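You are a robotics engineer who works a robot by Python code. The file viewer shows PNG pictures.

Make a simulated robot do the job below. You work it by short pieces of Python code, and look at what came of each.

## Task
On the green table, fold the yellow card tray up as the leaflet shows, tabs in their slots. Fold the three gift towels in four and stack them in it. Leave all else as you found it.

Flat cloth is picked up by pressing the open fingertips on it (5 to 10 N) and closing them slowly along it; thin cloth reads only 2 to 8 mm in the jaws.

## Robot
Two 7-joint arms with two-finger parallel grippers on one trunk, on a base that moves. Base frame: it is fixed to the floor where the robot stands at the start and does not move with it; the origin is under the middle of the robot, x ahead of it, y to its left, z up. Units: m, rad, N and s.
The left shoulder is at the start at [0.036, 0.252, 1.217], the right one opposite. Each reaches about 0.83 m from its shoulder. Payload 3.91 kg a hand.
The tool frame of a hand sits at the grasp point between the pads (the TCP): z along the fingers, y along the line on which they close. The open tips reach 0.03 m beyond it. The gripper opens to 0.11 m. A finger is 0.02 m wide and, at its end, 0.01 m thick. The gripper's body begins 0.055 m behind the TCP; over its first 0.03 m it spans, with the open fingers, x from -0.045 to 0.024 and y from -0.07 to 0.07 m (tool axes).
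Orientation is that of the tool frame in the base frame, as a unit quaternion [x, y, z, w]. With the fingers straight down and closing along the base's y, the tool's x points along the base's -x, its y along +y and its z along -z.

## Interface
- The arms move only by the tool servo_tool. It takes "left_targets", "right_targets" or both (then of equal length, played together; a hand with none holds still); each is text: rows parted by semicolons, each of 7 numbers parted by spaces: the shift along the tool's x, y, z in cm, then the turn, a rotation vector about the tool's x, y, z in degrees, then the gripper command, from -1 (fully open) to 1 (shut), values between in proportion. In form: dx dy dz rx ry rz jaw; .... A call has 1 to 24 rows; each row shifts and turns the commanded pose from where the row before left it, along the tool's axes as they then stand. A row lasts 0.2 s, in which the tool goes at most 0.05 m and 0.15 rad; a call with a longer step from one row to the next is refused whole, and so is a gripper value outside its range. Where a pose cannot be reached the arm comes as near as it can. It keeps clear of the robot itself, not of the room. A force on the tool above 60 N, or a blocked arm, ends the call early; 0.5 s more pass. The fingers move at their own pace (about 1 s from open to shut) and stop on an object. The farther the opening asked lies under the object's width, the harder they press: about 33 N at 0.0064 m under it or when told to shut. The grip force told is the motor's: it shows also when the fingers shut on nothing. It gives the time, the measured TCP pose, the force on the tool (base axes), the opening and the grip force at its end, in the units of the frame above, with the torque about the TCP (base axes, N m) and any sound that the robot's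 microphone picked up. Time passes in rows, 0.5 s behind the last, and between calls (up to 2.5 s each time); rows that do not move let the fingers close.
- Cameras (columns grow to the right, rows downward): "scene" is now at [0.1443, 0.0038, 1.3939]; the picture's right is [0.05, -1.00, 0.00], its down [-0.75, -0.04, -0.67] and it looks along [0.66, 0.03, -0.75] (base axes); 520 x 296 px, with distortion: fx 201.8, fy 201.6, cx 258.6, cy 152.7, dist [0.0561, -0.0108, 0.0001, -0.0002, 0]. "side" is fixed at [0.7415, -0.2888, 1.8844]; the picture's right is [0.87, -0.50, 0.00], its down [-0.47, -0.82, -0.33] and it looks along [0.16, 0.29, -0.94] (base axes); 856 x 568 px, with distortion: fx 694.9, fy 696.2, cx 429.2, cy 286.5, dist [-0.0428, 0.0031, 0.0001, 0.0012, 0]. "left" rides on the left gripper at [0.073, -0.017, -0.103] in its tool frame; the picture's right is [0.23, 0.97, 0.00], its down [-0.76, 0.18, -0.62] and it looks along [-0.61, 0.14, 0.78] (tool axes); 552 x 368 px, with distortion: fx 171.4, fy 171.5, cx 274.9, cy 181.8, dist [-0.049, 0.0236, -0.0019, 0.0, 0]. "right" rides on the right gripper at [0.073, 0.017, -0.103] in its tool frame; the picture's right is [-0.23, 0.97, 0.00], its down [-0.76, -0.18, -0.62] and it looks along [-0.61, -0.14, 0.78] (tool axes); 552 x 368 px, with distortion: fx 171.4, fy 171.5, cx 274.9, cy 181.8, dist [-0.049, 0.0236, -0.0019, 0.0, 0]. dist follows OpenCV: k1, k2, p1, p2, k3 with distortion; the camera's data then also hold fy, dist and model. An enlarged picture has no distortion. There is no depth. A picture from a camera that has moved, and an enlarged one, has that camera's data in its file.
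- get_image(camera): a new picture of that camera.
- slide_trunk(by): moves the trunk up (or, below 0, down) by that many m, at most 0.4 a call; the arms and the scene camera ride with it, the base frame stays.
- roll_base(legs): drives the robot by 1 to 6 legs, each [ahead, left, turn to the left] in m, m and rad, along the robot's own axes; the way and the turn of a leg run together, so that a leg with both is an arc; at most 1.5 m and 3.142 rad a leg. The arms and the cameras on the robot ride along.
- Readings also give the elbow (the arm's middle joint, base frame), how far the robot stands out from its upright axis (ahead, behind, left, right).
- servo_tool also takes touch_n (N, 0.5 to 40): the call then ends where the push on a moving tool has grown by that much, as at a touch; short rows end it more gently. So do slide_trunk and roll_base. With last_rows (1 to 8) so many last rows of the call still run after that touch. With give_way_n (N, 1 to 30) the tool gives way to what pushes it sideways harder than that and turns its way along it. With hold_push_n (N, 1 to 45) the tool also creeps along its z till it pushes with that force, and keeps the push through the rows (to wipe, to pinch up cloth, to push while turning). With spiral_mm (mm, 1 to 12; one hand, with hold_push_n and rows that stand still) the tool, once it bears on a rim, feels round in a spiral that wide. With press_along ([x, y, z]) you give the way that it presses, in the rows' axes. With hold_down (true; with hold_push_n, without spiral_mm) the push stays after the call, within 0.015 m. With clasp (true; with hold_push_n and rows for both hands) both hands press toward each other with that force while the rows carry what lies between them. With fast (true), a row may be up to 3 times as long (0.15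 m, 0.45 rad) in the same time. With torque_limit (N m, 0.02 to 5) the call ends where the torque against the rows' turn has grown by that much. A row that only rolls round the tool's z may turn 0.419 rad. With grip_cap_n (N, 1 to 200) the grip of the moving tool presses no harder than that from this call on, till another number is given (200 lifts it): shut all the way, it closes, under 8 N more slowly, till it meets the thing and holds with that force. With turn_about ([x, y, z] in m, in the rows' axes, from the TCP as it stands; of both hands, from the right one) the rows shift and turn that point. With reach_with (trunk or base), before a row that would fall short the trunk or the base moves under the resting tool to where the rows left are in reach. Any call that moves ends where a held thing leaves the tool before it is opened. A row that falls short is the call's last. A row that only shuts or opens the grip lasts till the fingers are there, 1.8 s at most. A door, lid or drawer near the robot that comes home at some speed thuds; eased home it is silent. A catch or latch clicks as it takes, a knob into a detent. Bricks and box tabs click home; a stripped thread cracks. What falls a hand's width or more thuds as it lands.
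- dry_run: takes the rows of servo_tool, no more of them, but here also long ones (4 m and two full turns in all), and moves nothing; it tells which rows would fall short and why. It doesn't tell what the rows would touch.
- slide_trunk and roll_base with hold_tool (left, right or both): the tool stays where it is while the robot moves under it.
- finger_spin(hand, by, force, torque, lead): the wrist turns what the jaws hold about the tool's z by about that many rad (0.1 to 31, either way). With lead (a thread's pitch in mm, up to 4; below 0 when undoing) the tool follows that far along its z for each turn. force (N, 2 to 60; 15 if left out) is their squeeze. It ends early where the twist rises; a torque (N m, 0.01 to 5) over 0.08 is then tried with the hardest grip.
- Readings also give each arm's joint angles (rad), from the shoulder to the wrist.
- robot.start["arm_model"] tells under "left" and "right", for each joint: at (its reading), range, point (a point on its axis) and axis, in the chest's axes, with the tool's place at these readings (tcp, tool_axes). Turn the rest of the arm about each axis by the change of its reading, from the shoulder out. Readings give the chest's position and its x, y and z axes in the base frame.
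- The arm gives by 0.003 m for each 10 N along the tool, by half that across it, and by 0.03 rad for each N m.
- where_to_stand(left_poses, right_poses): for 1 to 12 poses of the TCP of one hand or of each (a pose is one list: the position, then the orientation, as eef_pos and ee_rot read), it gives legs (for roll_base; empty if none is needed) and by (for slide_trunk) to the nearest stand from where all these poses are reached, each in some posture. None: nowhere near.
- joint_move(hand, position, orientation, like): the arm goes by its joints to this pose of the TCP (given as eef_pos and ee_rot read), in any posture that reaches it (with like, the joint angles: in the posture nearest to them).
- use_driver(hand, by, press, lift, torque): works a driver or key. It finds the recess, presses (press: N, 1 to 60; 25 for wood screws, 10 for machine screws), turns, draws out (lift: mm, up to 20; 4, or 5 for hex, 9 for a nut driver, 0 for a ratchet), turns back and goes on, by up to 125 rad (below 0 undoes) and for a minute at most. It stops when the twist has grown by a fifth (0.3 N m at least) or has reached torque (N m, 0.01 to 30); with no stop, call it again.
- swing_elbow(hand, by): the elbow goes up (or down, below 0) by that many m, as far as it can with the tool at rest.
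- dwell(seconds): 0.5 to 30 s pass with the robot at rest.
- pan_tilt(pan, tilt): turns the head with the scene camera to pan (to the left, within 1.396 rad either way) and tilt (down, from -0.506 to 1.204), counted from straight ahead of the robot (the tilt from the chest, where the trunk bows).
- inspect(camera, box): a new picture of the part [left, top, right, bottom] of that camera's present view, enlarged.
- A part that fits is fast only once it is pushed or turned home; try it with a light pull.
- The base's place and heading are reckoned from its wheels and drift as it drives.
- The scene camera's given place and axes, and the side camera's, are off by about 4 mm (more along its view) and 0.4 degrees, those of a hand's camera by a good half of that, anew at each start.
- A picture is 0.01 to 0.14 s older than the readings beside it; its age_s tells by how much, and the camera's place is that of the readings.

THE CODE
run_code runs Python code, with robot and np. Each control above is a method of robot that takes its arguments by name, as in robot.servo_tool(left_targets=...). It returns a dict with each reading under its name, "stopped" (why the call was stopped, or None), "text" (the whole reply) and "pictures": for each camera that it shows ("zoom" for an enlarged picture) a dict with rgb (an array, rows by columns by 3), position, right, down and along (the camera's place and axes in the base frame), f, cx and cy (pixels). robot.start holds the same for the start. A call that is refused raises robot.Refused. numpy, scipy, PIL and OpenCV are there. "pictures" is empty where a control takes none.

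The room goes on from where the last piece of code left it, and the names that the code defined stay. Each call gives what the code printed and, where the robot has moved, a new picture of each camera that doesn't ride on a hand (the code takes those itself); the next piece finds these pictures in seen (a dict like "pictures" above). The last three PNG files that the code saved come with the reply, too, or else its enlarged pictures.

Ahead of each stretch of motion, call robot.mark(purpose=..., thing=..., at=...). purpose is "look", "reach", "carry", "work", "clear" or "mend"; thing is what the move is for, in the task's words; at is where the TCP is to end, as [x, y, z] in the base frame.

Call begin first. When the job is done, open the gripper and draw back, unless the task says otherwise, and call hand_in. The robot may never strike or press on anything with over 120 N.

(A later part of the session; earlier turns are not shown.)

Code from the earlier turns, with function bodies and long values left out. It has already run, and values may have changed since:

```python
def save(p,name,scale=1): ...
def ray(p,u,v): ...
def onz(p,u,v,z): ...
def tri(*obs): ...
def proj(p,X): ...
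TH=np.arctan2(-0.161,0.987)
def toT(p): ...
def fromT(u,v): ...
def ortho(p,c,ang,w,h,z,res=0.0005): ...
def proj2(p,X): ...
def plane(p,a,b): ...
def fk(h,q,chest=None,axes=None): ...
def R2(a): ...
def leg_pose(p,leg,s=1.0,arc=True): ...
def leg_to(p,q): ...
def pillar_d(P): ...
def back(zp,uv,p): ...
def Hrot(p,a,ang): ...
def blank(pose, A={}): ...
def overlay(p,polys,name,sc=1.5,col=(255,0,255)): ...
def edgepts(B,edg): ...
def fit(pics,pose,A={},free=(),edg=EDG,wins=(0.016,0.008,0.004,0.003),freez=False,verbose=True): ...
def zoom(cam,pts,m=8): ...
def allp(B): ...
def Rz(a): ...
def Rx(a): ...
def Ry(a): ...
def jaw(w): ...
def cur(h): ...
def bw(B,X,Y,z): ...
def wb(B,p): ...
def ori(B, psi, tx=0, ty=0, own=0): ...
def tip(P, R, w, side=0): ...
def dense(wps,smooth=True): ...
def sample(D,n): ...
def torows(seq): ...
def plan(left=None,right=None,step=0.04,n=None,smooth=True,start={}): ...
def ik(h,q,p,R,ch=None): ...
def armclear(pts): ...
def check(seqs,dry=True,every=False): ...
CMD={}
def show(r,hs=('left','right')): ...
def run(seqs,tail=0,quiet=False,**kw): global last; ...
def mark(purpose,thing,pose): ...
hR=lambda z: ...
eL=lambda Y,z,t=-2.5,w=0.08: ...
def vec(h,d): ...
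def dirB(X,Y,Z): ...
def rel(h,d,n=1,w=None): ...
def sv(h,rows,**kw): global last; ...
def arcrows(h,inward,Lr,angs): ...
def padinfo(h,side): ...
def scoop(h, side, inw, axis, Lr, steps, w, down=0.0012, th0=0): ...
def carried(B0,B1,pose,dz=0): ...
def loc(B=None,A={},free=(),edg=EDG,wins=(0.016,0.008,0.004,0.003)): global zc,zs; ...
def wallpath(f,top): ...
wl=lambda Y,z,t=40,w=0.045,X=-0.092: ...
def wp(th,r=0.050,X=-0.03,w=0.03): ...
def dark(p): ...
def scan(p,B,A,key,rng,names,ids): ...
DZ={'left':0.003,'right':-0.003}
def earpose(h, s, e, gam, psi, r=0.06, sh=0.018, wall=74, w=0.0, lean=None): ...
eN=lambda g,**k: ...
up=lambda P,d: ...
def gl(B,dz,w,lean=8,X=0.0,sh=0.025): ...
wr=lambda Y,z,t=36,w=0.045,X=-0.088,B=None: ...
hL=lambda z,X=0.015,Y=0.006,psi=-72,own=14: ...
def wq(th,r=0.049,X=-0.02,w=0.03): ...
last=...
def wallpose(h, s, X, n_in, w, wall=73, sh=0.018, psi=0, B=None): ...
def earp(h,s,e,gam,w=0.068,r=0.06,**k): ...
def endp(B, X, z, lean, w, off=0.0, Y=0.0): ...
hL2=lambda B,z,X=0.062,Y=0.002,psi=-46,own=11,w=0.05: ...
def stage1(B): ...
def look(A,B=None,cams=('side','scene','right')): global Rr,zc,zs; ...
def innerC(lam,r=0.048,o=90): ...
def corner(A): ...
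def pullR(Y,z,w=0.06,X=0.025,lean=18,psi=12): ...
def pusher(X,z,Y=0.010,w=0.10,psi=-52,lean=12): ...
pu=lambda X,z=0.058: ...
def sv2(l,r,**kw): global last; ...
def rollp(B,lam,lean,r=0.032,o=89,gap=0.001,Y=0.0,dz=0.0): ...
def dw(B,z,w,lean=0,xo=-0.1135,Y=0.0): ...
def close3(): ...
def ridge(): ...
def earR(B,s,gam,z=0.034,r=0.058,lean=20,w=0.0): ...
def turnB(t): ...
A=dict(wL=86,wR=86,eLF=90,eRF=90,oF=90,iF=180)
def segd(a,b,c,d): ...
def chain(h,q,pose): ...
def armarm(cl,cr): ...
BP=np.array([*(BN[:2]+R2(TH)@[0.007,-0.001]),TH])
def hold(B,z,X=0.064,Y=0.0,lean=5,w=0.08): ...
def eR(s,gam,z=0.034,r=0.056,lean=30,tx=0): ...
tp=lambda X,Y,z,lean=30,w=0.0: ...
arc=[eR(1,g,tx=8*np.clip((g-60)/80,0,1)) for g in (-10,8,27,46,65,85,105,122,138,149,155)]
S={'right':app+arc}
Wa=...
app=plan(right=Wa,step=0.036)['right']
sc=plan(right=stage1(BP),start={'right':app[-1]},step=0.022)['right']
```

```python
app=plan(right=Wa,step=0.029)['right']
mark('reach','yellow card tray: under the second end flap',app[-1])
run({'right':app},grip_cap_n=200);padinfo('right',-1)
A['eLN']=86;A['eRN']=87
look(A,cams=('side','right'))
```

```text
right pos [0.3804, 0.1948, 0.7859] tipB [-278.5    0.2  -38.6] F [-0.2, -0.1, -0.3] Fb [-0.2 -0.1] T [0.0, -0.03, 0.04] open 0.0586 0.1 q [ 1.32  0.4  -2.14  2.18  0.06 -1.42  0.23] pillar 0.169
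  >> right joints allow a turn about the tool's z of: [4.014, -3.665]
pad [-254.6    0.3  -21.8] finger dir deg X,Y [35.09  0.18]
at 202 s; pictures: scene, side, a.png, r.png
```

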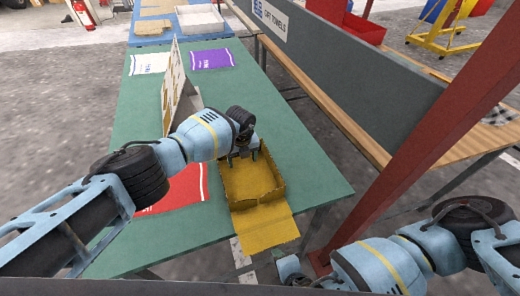

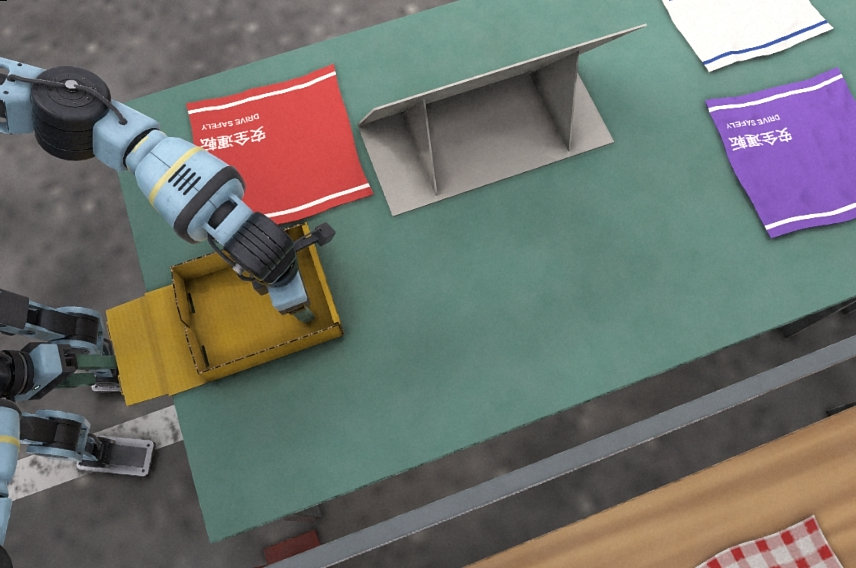

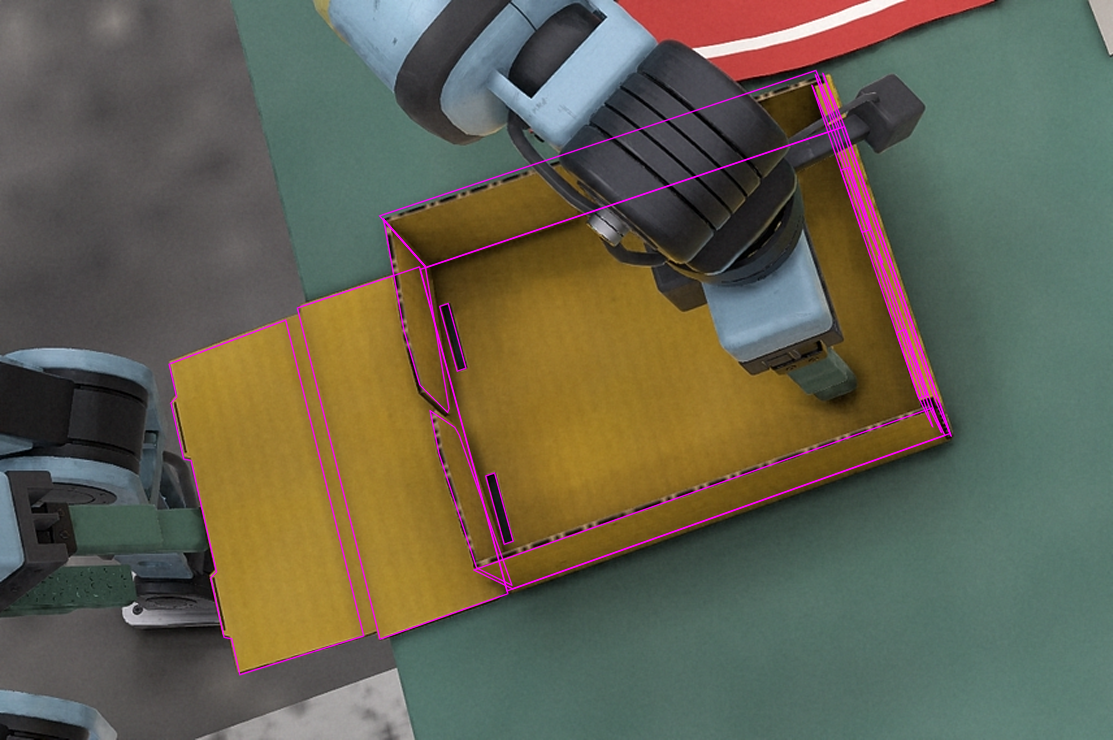

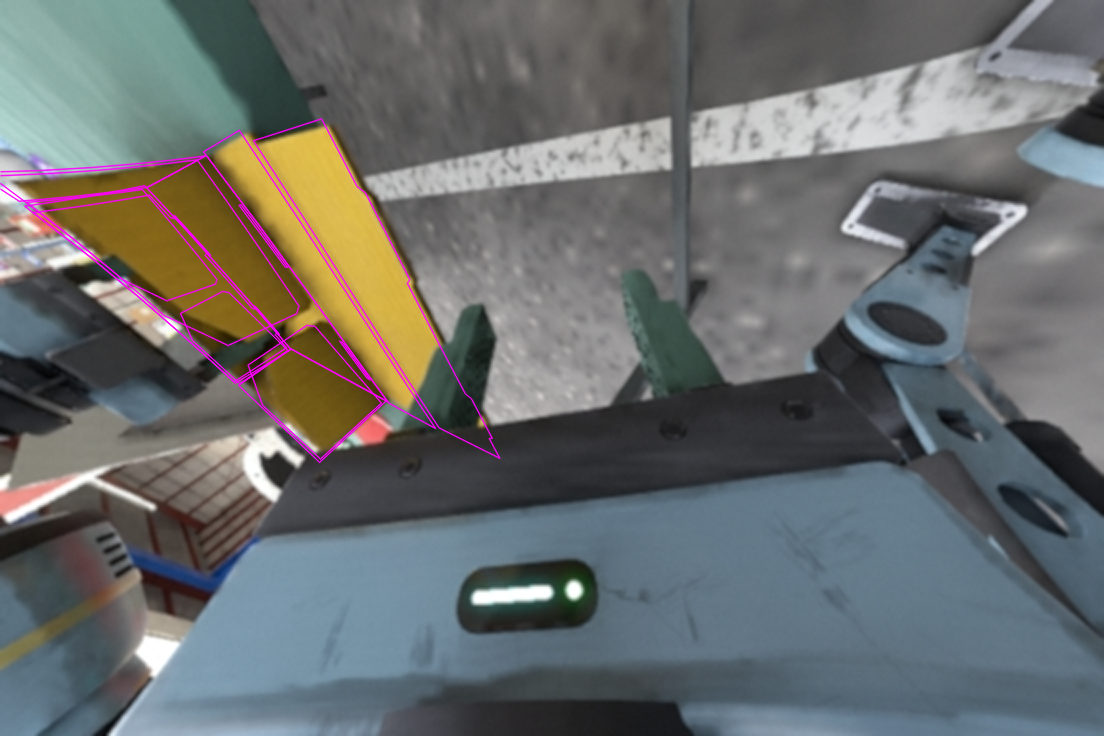

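```python
S=plan(right=stage1(BP),step=0.02);check(S,dry=False)
mark('work','yellow card tray: fold the second end wall up',S['right'][-1])
run(S,tail=1);show(last,['left']);padinfo('right',-1)
A.update(oN=78,iN=35,eLN=88,eRN=88);corner(A)
Rr=robot.get_image(camera='right')['pictures']['right'];overlay(Rr,blank([*BP,0.7985],A),'r.png',2)
```

```text
right rows 11 ikerr 0.0000 pillar 0.126 q [ 1.62  0.35 -1.83  2.09  0.58 -1.34 -0.02] elbow [-0.17  0.03] 1.13 ext 0.374
right pos [0.5151, 0.1722, 0.9125] tipB [-142.    -0.6   87.9] F [-1.3, 0.6, 0.1] Fb [-1.4  0.4] T [0.01, -0.05, 0.09] open 0.0607 0.1 q [ 1.62  0.35 -1.83  2.09  0.58 -1.35 -0.02] pillar 0.124
  >> right joints allow a turn about the tool's z of: [4.363, -2.967]
left pos [0.7357, 0.136, 0.833] tipB [66.9 -0.8  3.1] F [-0.9, 3.9, 24.7] Fb [-1.5  3.7] T [0.12, 0.24, -0.06] open 0.0793 0.2 q [ 1.46  0.04 -1.35  0.7  -2.06  1.34  1.04] pillar 0.614
  >> right joints allow a turn about the tool's z of: [4.363, -2.967]
pad [-117.1   -0.8  105.3] finger dir deg X,Y [35.01 -0.1 ]
at 205 s; pictures: scene, side, b.png, c.png, r.png
```

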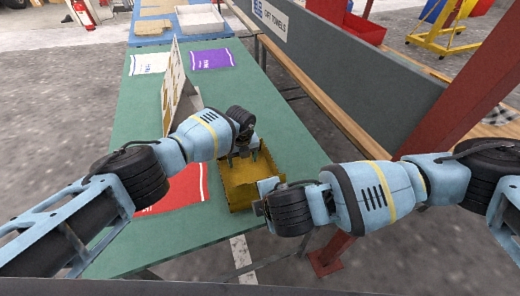

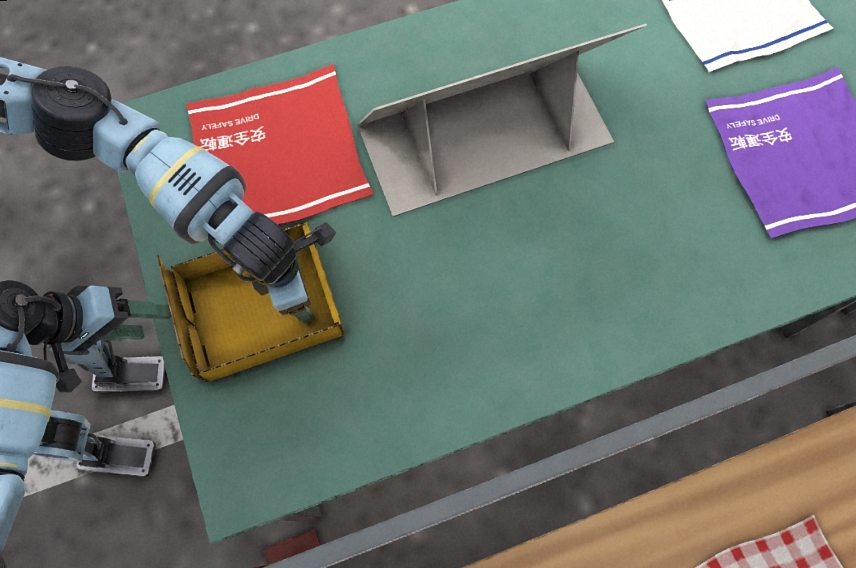

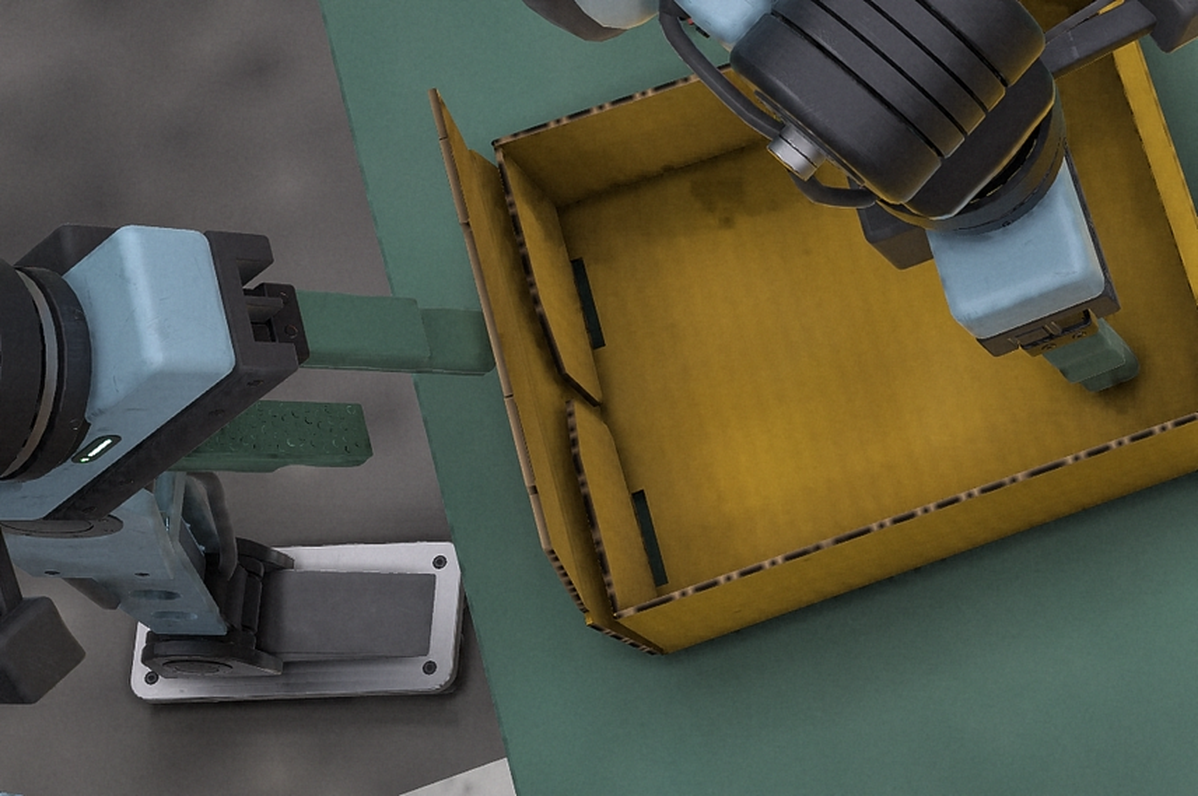

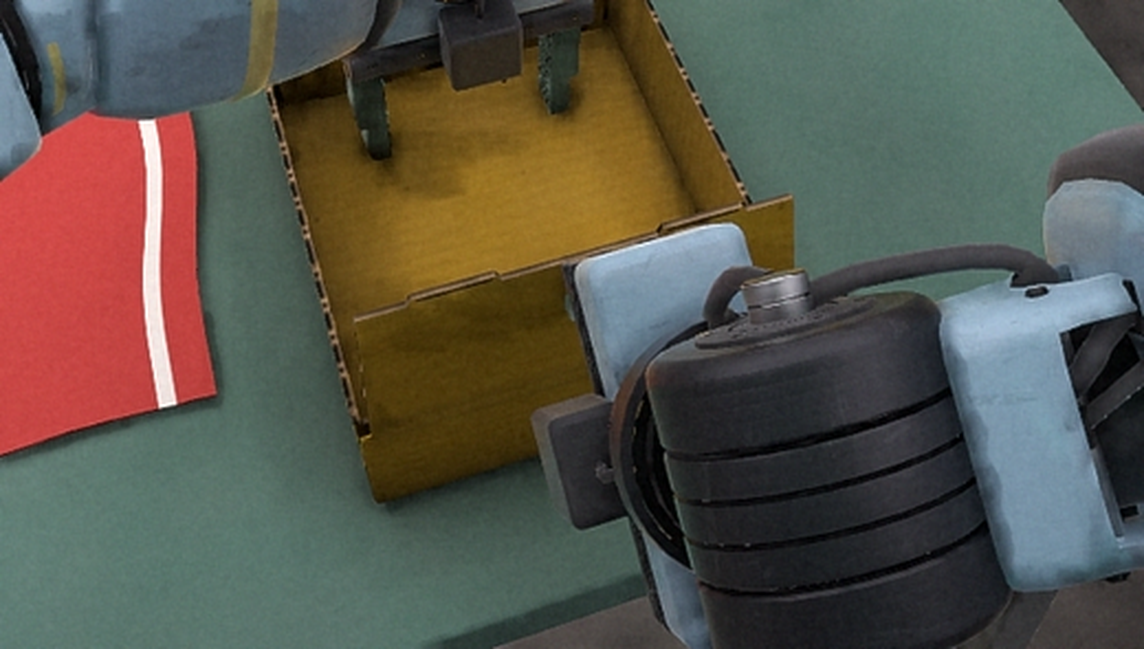

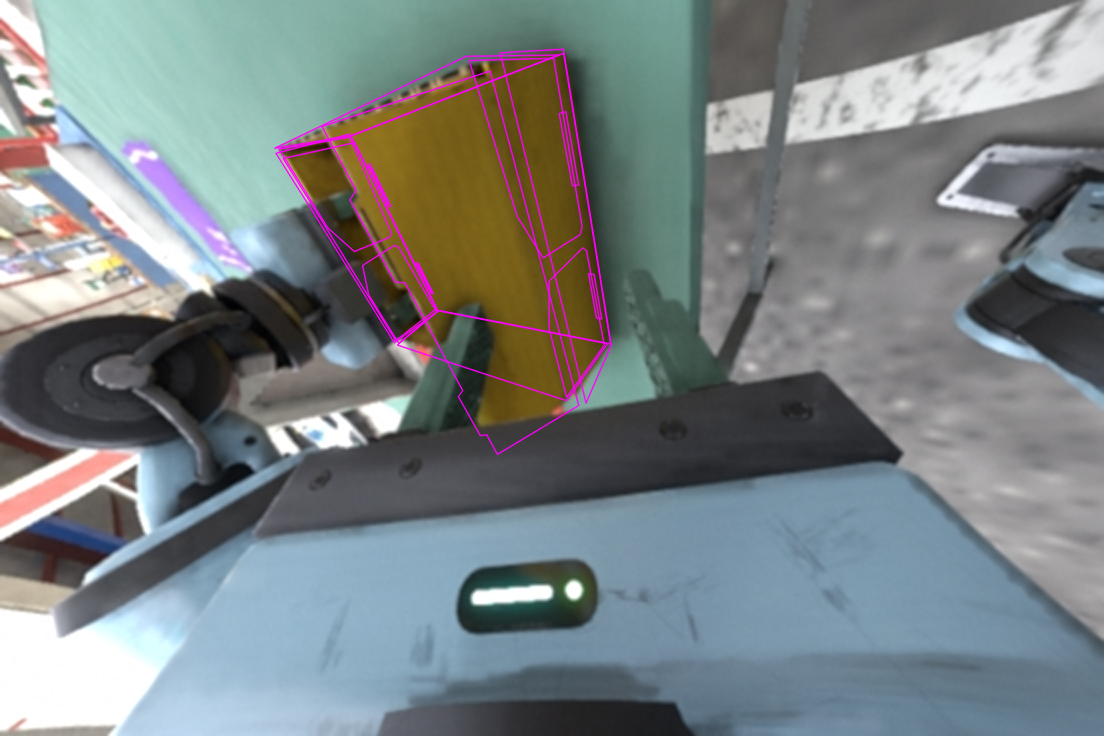

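```python
def backp(lam,o,lean,r=0.0445,w=0.06):
    C=innerC(lam,r,o);return endp(BP,C[0],C[1],lean,w,0.01)
print(innerC(108,0.0445,82))
W=[backp(120,84,35),backp(133,86,35),backp(145,87,35)]
C=innerC(162,0.0355,87.5);W.append(endp(BP,C[0],C[1]-0.001,32,0.056))
W+= [rollp(BP,178,28,0.037,88,0.003,dz=-0.002),rollp(BP,194,23,0.039,88.5,0.002,dz=-0.0025)]
print([round(w[2],4) for w in W])
S=plan(right=W,step=0.013,start={'right':CMD['right']});check(S,dry=False)
ql,e,cl=chain('left',last['left_joint angles'],cur('left'));qr,e,cr=chain('right',last['right_joint angles'],W[-1]);print(armarm(cl,cr))
mark('work','yellow card tray: roll the second inner wall in',W[-1])
run(S,tail=1);show(last,['left']);padinfo('right',-1);padinfo('right',1)
A.update(oN=89,iN=103,eLN=92,eRN=92,wL=87,wR=87);corner(A)
```

```text
[-0.1108  0.1146]
[0.06, 0.06, 0.06, 0.056, np.float64(0.0536), np.float64(0.0527)]
right rows 9 ikerr 0.0002 pillar 0.126 q [ 1.62  0.24 -1.8   1.74  0.88 -1.2  -0.27] elbow [-0.15  0.06] 1.13 ext 0.459
0.174850390342223
right pos [0.5672, 0.1629, 0.8767] tipB [-94.5  -1.5  49.1] F [-1.5, 0.2, 2.9] Fb [-1.5 -0. ] T [-0.07, -0.12, 0.0] open 0.0541 0.1 q [ 1.62  0.24 -1.8   1.74  0.88 -1.21 -0.26] pillar 0.131
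  >> right joints allow a turn about the tool's z of: [4.189, -3.316]
left pos [0.7357, 0.136, 0.833] tipB [66.9 -0.8  3.1] F [-1.6, 3.5, 23.9] Fb [-2.1  3.2] T [0.17, 0.26, -0.05] open 0.0793 0.2 q [ 1.46  0.04 -1.35  0.7  -2.06  1.34  1.04] pillar 0.614
  >> right joints allow a turn about the tool's z of: [4.189, -3.316]
pad [-69.6  -1.7  59.8] finger dir deg X,Y [23.18 -0.4 ]
pad [-119.3   -1.4   38.5] finger dir deg X,Y [23.18 -0.4 ]
at 207 s; pictures: scene, side, a.png, b.png, c.png
```

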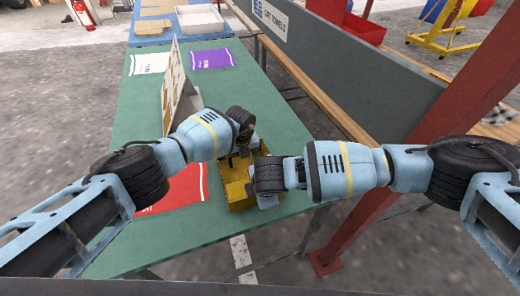

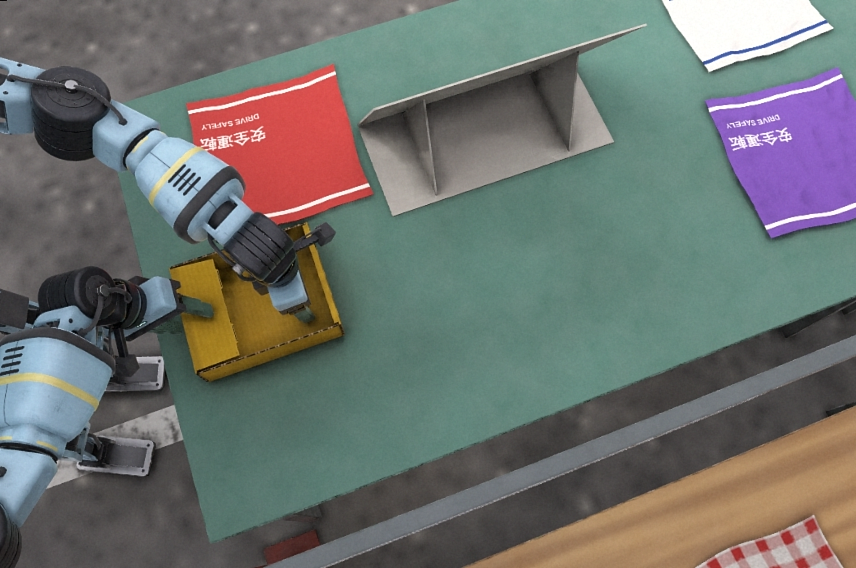

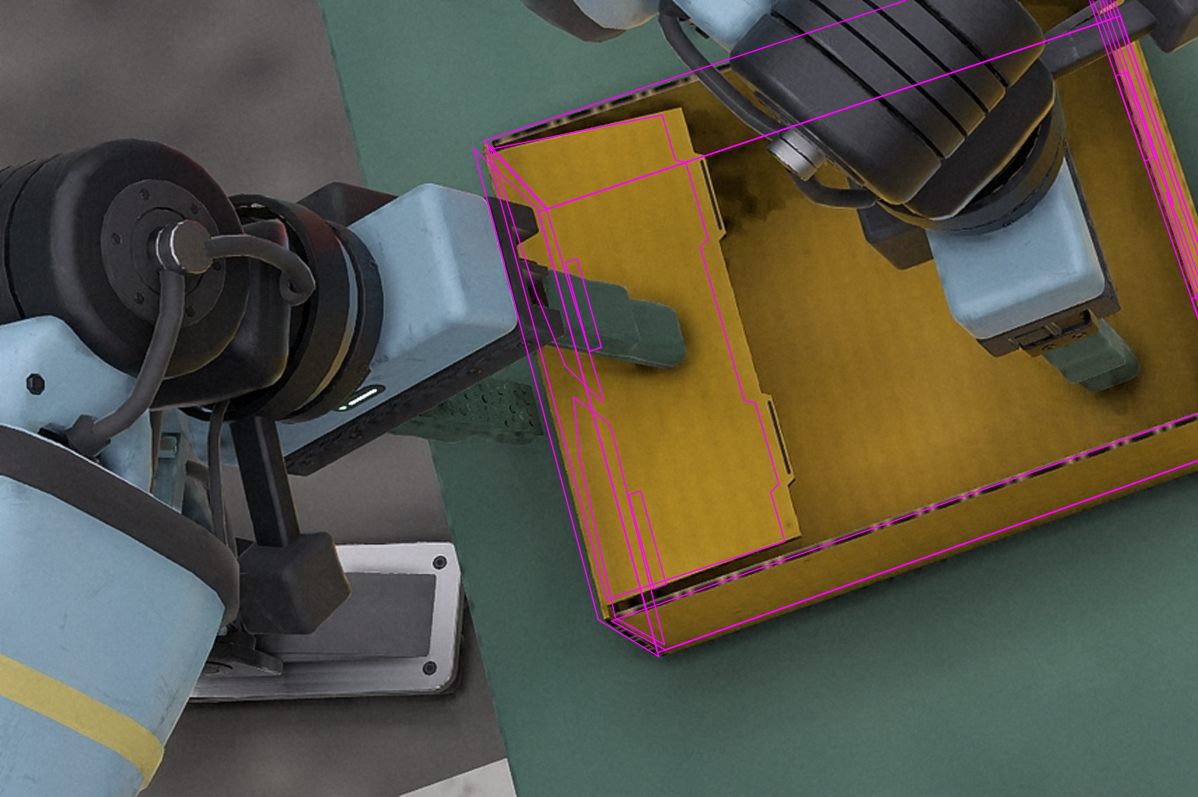

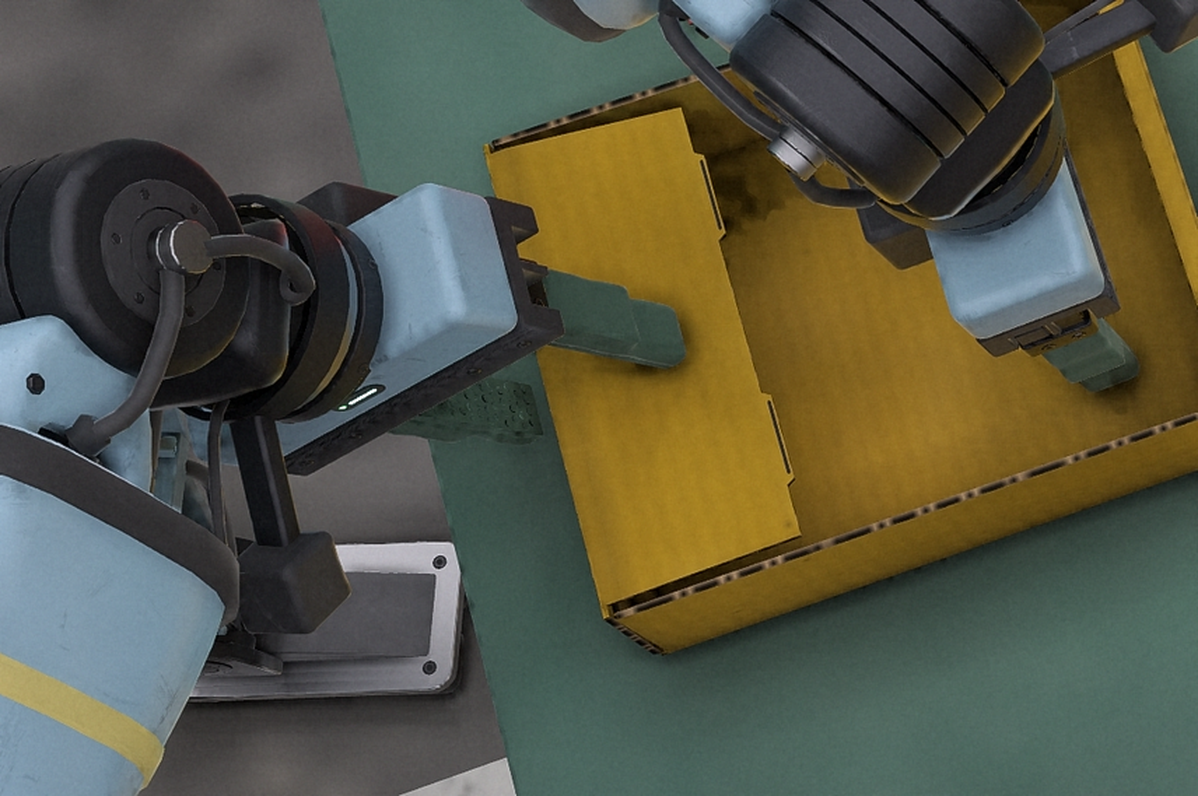

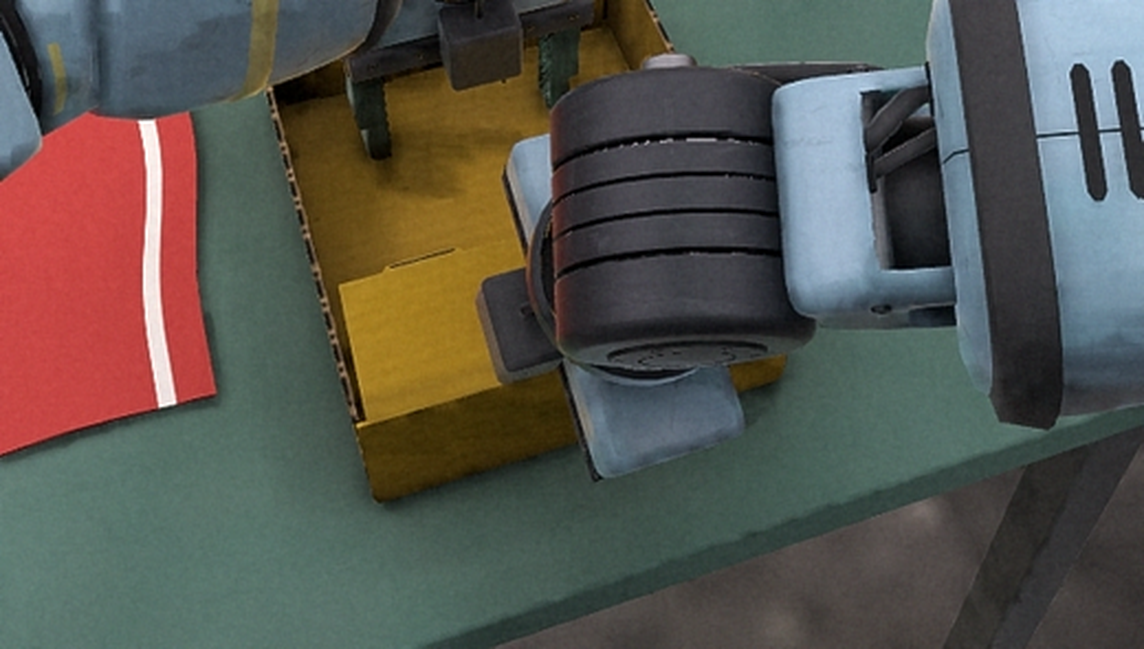

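```python
BT=np.array([*fromT(0,0),TH])     # table frame as a blank pose
def tt(u,v,z,psi,w,tx=0,ty=0,own=0): return tip(bw(BT,u,v,z),ori(BT,psi,tx,ty,own),w)
W=[rollp(BP,210,17,0.040,89.5,0.001,dz=-0.002),rollp(BP,224,11,0.044,90,0.0,dz=-0.002),rollp(BP,235,6,0.050,90,0.0,dz=-0.002),dw(BP,0.0125,0.0365,2,xo=-0.1155),dw(BP,0.0045,0.035,0,xo=-0.1150)]
print([(np.round(w[2],4),(wb(BP,w[0]+w[1]@[0,-w[2]/2,0.03])*1000).round(1)) for w in W])
p,R,w=cur('left');l0=(p-[0,0,0.009],R,w)
lw=tt(0.19,0.56,0.11,69,0.04)
Lw=[(p+[0,0,0.03],R,w),hold(BP,0.085,X=0.06,Y=0.01,lean=4,w=0.07),tt(0.215,0.42,0.11,140,0.055),lw]
S=plan(left=Lw,right=W,n=17,start={'right':CMD['right'],'left':l0});check(S)
ql,qr=last['left_joint angles'],last['right_joint angles'];m=[]
for a,b in zip(S['left'],S['right']):
    ql,e,cl=chain('left',ql,a);qr,e,cr=chain('right',qr,b);m.append(armarm(cl,cr))
print(np.round(m,2))
```

```text
[(np.float64(0.048), array([-71.9,  -0. ,  46.1])), (np.float64(0.044), array([-73.3,   0. ,  34.3])), (np.float64(0.041), array([-75.7,   0. ,  22.9])), (np.float64(0.0365), array([-79. ,  -0. ,  13.8])), (np.float64(0.035), array([-80. ,   0. ,   4.5]))]
left rows 17 ikerr 0.0001 pillar 0.430 q [ 1.53  0.89 -1.38  1.73 -1.79  1.54 -0.74] elbow [0.05 0.84] 1.15 ext 0.461
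right rows 17 ikerr 0.0002 pillar 0.135 q [ 1.57  0.08 -1.76  1.3   1.33 -1.3  -0.66] elbow [-0.13  0.11] 1.11 ext 0.545
every row is in reach
[0.17 0.19 0.19 0.19 0.19 0.19 0.2  0.2  0.2  0.21 0.21 0.22 0.22 0.23 0.24 0.25 0.26 0.26]
at 207 s; pictures: scene, side
```

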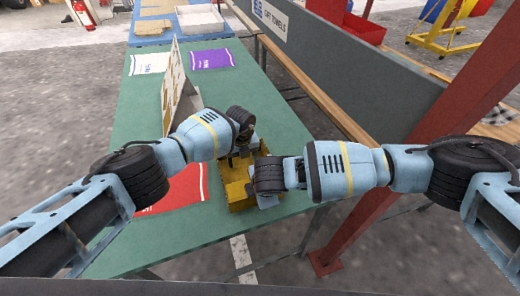

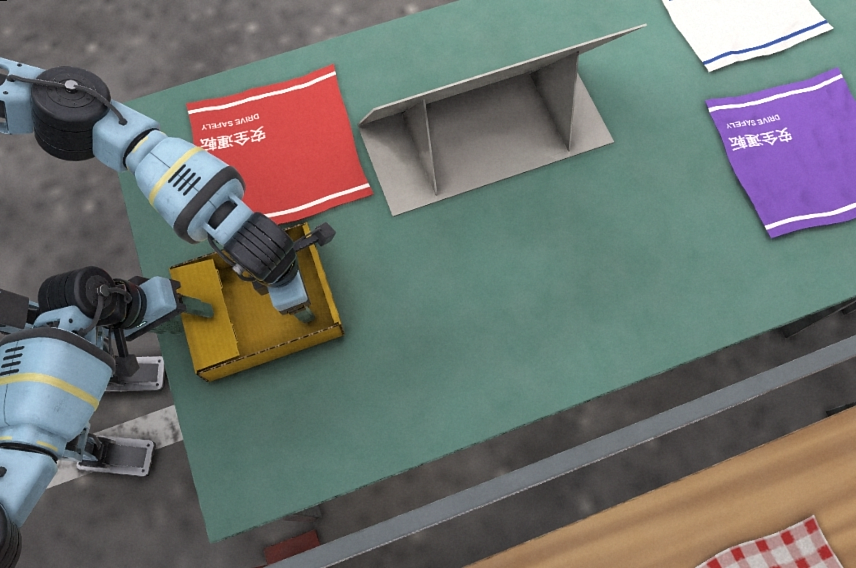

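```python
mark('work','yellow card tray: roll the second inner wall in',W[-1])
run(S,tail=0);padinfo('right',-1);padinfo('right',1)
A.update(oN=90,iN=157);corner(A)
```

```text
left pos [0.7298, 0.3786, 0.9368] tipB [ 19.7 237.8 106.8] F [0.1, -0.3, -0.3] Fb [ 0.1 -0.3] T [0.05, 0.01, 0.01] open 0.0395 0.0 q [ 1.52  0.9  -1.38  1.75 -1.8   1.53 -0.72] pillar 0.888
right pos [0.5773, 0.1614, 0.8355] tipB [-96.   -1.2   5.5] F [-0.5, 0.5, 3.4] Fb [-0.6  0.4] T [0.03, 0.02, 0.0] open 0.0329 2.2 q [ 1.56  0.09 -1.74  1.32  1.32 -1.31 -0.65] pillar 0.166
  >> left joints allow a turn about the tool's z of: [2.269, -3.84]
  >> right joints allow a turn about the tool's z of: [4.189, -2.269]
pad [-79.5  -1.3   5.5] finger dir deg X,Y [0.16 0.01]
pad [-112.4   -1.     5.5] finger dir deg X,Y [0.16 0.01]
at 211 s; pictures: scene, side, a.png, b.png, c.png
```

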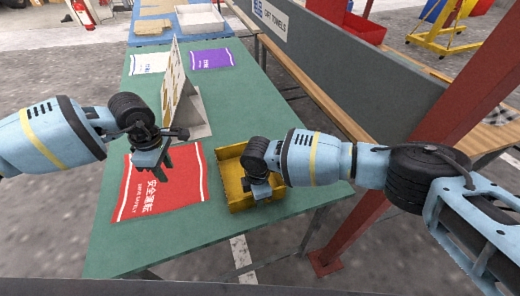

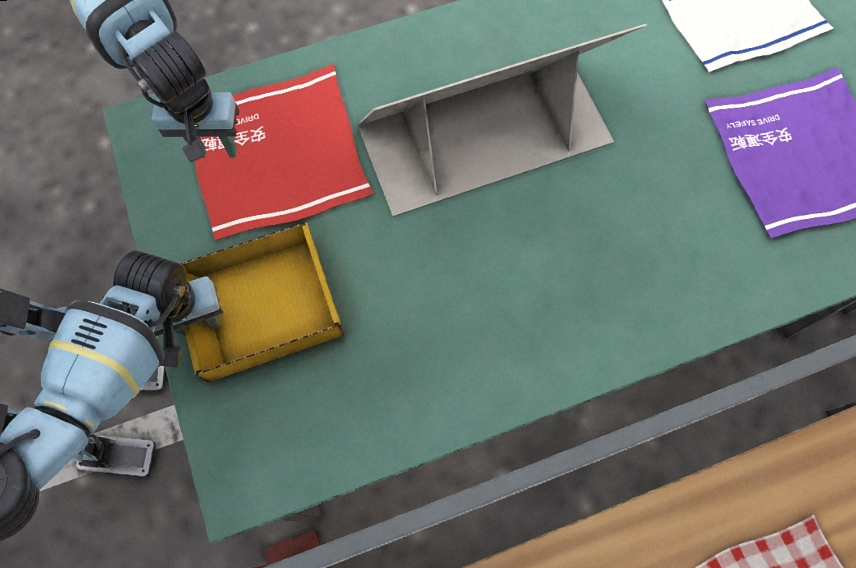

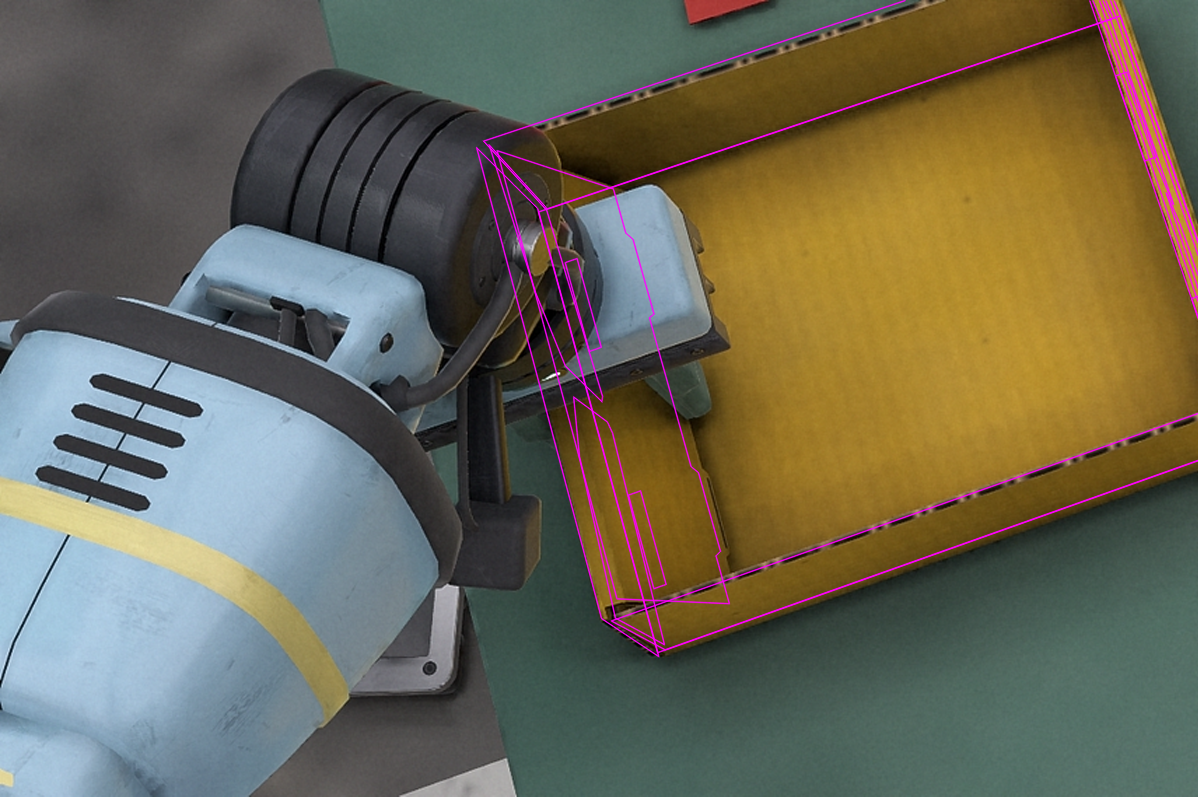

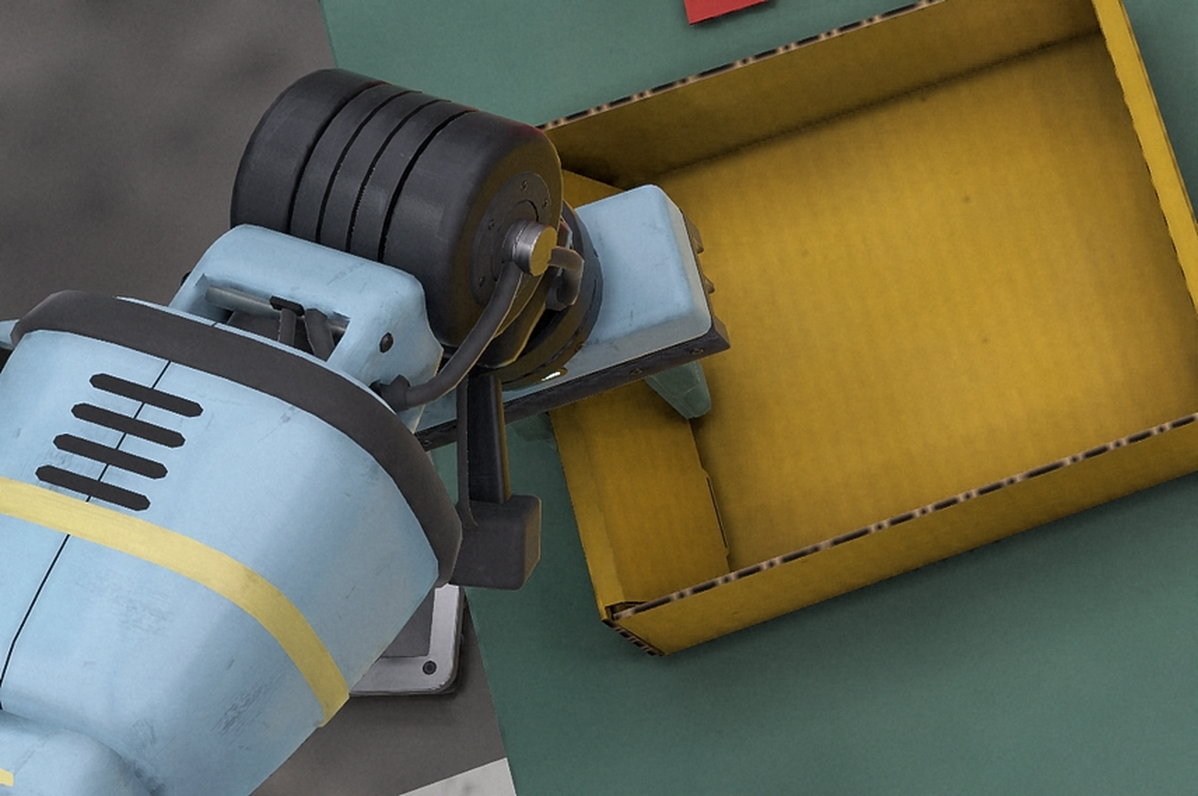

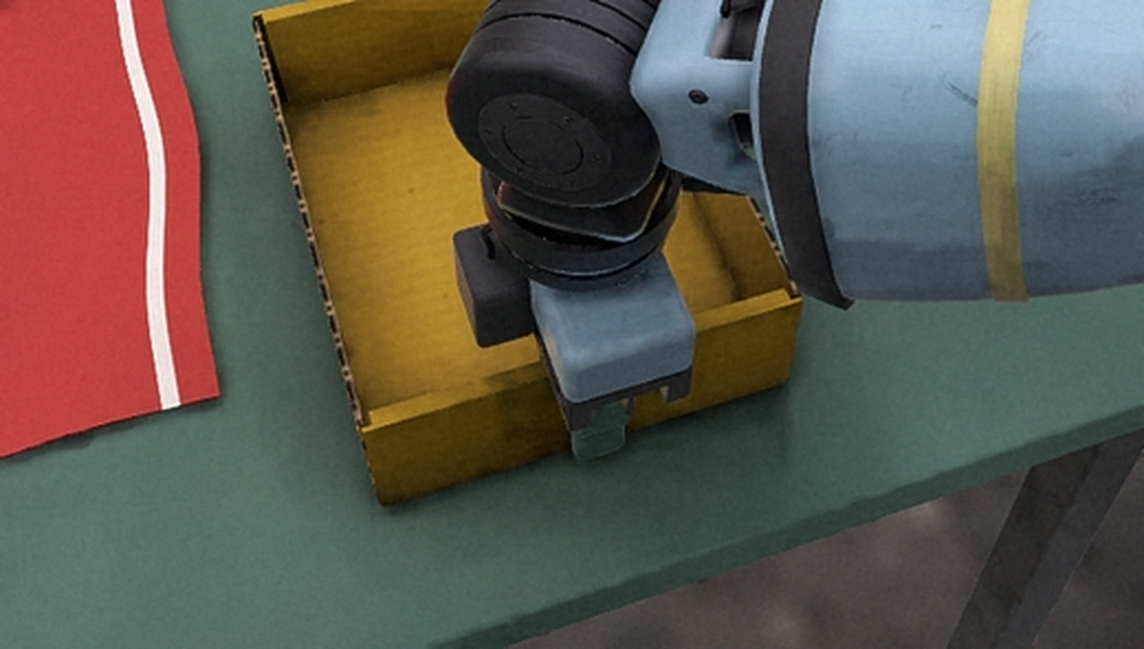

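```python
W=[dw(BP,0.005,0.024,xo=-0.1145),dw(BP,0.0055,0.011,xo=-0.1143)]
S=plan(right=W,n=5,start={'right':CMD['right']})
S['right'][-1]=(S['right'][-1][0],S['right'][-1][1],0.003)
mark('work','yellow card tray: second inner wall into its slots',S['right'][-1])
run(S,tail=2,grip_cap_n=28);padinfo('right',-1);padinfo('right',1)
if last['right_opening']<0.0105:
    mark('work','yellow card tray: second tabs down into their slots',cur('right')[0]-[0,0,0.004])
    r=sv('right',rel('right',[0,0,0],7),hold_push_n=28,grip_cap_n=15);padinfo('right',-1)
ridge()
```

```text
right pos [0.5654, 0.1632, 0.8356] tipB [-107.7   -1.2    5.6] F [-0.3, 0.1, 3.9] Fb [-0.3  0.1] T [-0.11, -0.18, -0.01] open 0.0124 14.9 q [ 1.56  0.12 -1.75  1.39  1.29 -1.31 -0.61] pillar 0.159
  >> left_mean force: [0.0, -0.37, -0.32]
  >> right_mean force: [0.66, -0.53, 4.75]
  >> right joints allow a turn about the tool's z of: [4.189, -2.269]
pad [-101.5   -1.3    5.7] finger dir deg X,Y [0.72 0.14]
pad [-113.9   -1.2    5.5] finger dir deg X,Y [0.72 0.14]
at 213 s; pictures: scene, side, a.png, c.png
```

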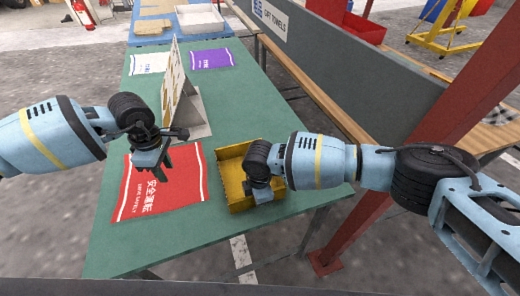

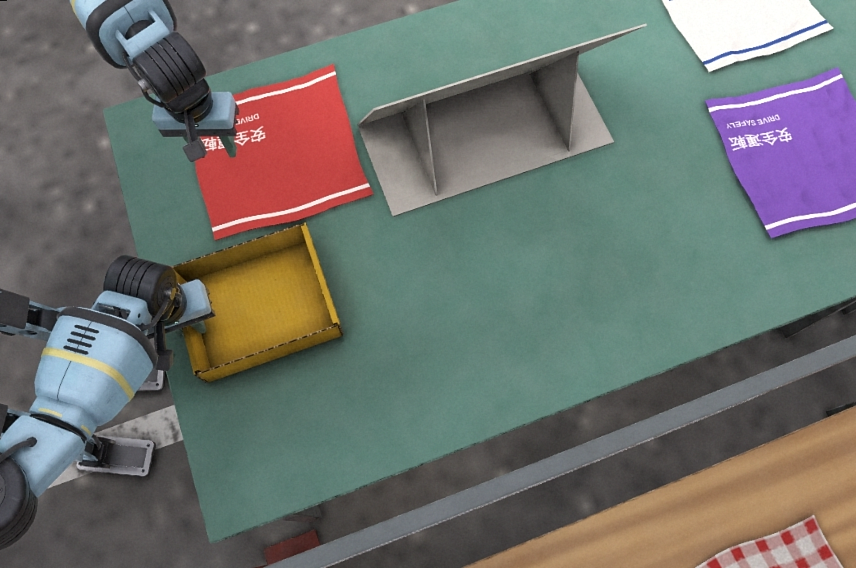

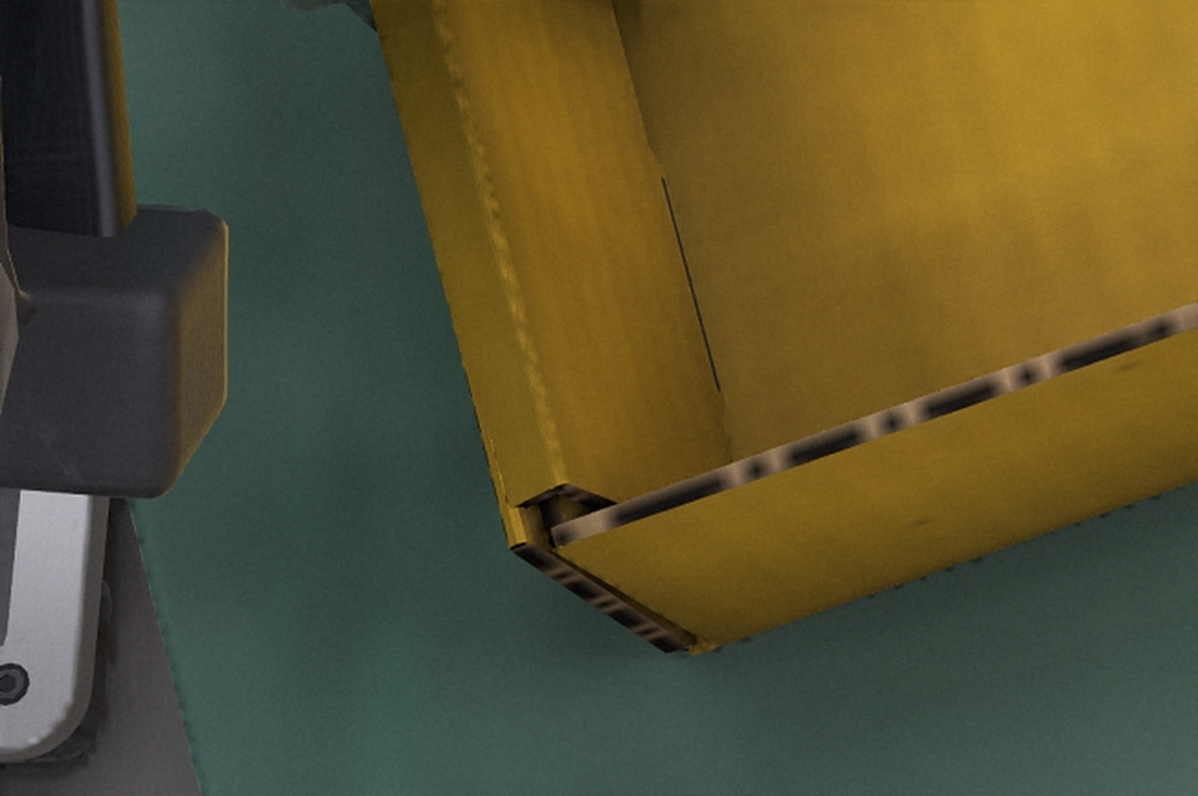

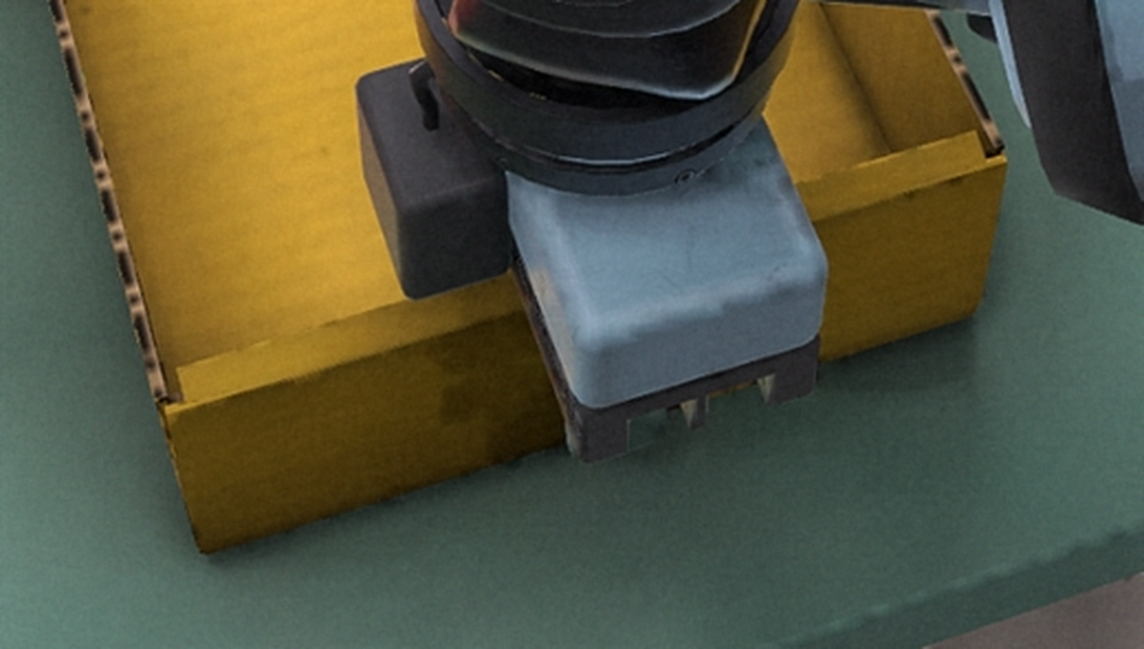

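```python
mark('work','yellow card tray: second inner wall into its slots',cur('right'))
r=sv('right',rel('right',[0,0,0.001],1,w=0.0)+rel('right',[0,0,0],2),grip_cap_n=28)
if last['right_opening']<0.0105 and 'click' not in last['text']:
    mark('work','yellow card tray: second tabs down into their slots',cur('right')[0]-[0,0,0.004])
    r=sv('right',rel('right',[0,0,0],7),hold_push_n=28,grip_cap_n=15);padinfo('right',-1)
ridge()
```

```text
right pos [0.5651, 0.1632, 0.8364] tipB [-108.5   -1.2    6.4] F [0.3, -0.3, -0.5] Fb [ 0.3 -0.2] T [0.04, 0.11, 0.0] open 0.0088 27.7 q [ 1.56  0.11 -1.74  1.38  1.31 -1.32 -0.62] pillar 0.160
  >> left_mean force: [0.05, -0.42, -0.3]
  >> right_mean force: [0.06, -0.09, -0.12]
  >> right joints allow a turn about the tool's z of: [4.189, -2.269]
right pos [0.5656, 0.1638, 0.8293] tipB [-107.9   -0.5   -0.7] F [-4.6, -1.1, 24.5] Fb [-4.4 -1.8] T [0.06, 0.1, 0.02] open 0.0094 16.6 q [ 1.54  0.11 -1.74  1.36  1.3  -1.3  -0.63] pillar 0.163
  >> left_mean force: [-0.03, -0.39, -0.18]
  >> right_mean force: [-2.5, -2.11, 18.44]
  >> right joints allow a turn about the tool's z of: [4.189, -2.269]
  >> heard: click, click
pad [-103.2   -0.5   -0.7] finger dir deg X,Y [0.14 0.34]
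at 216 s; pictures: scene, side, a.png, c.png
```

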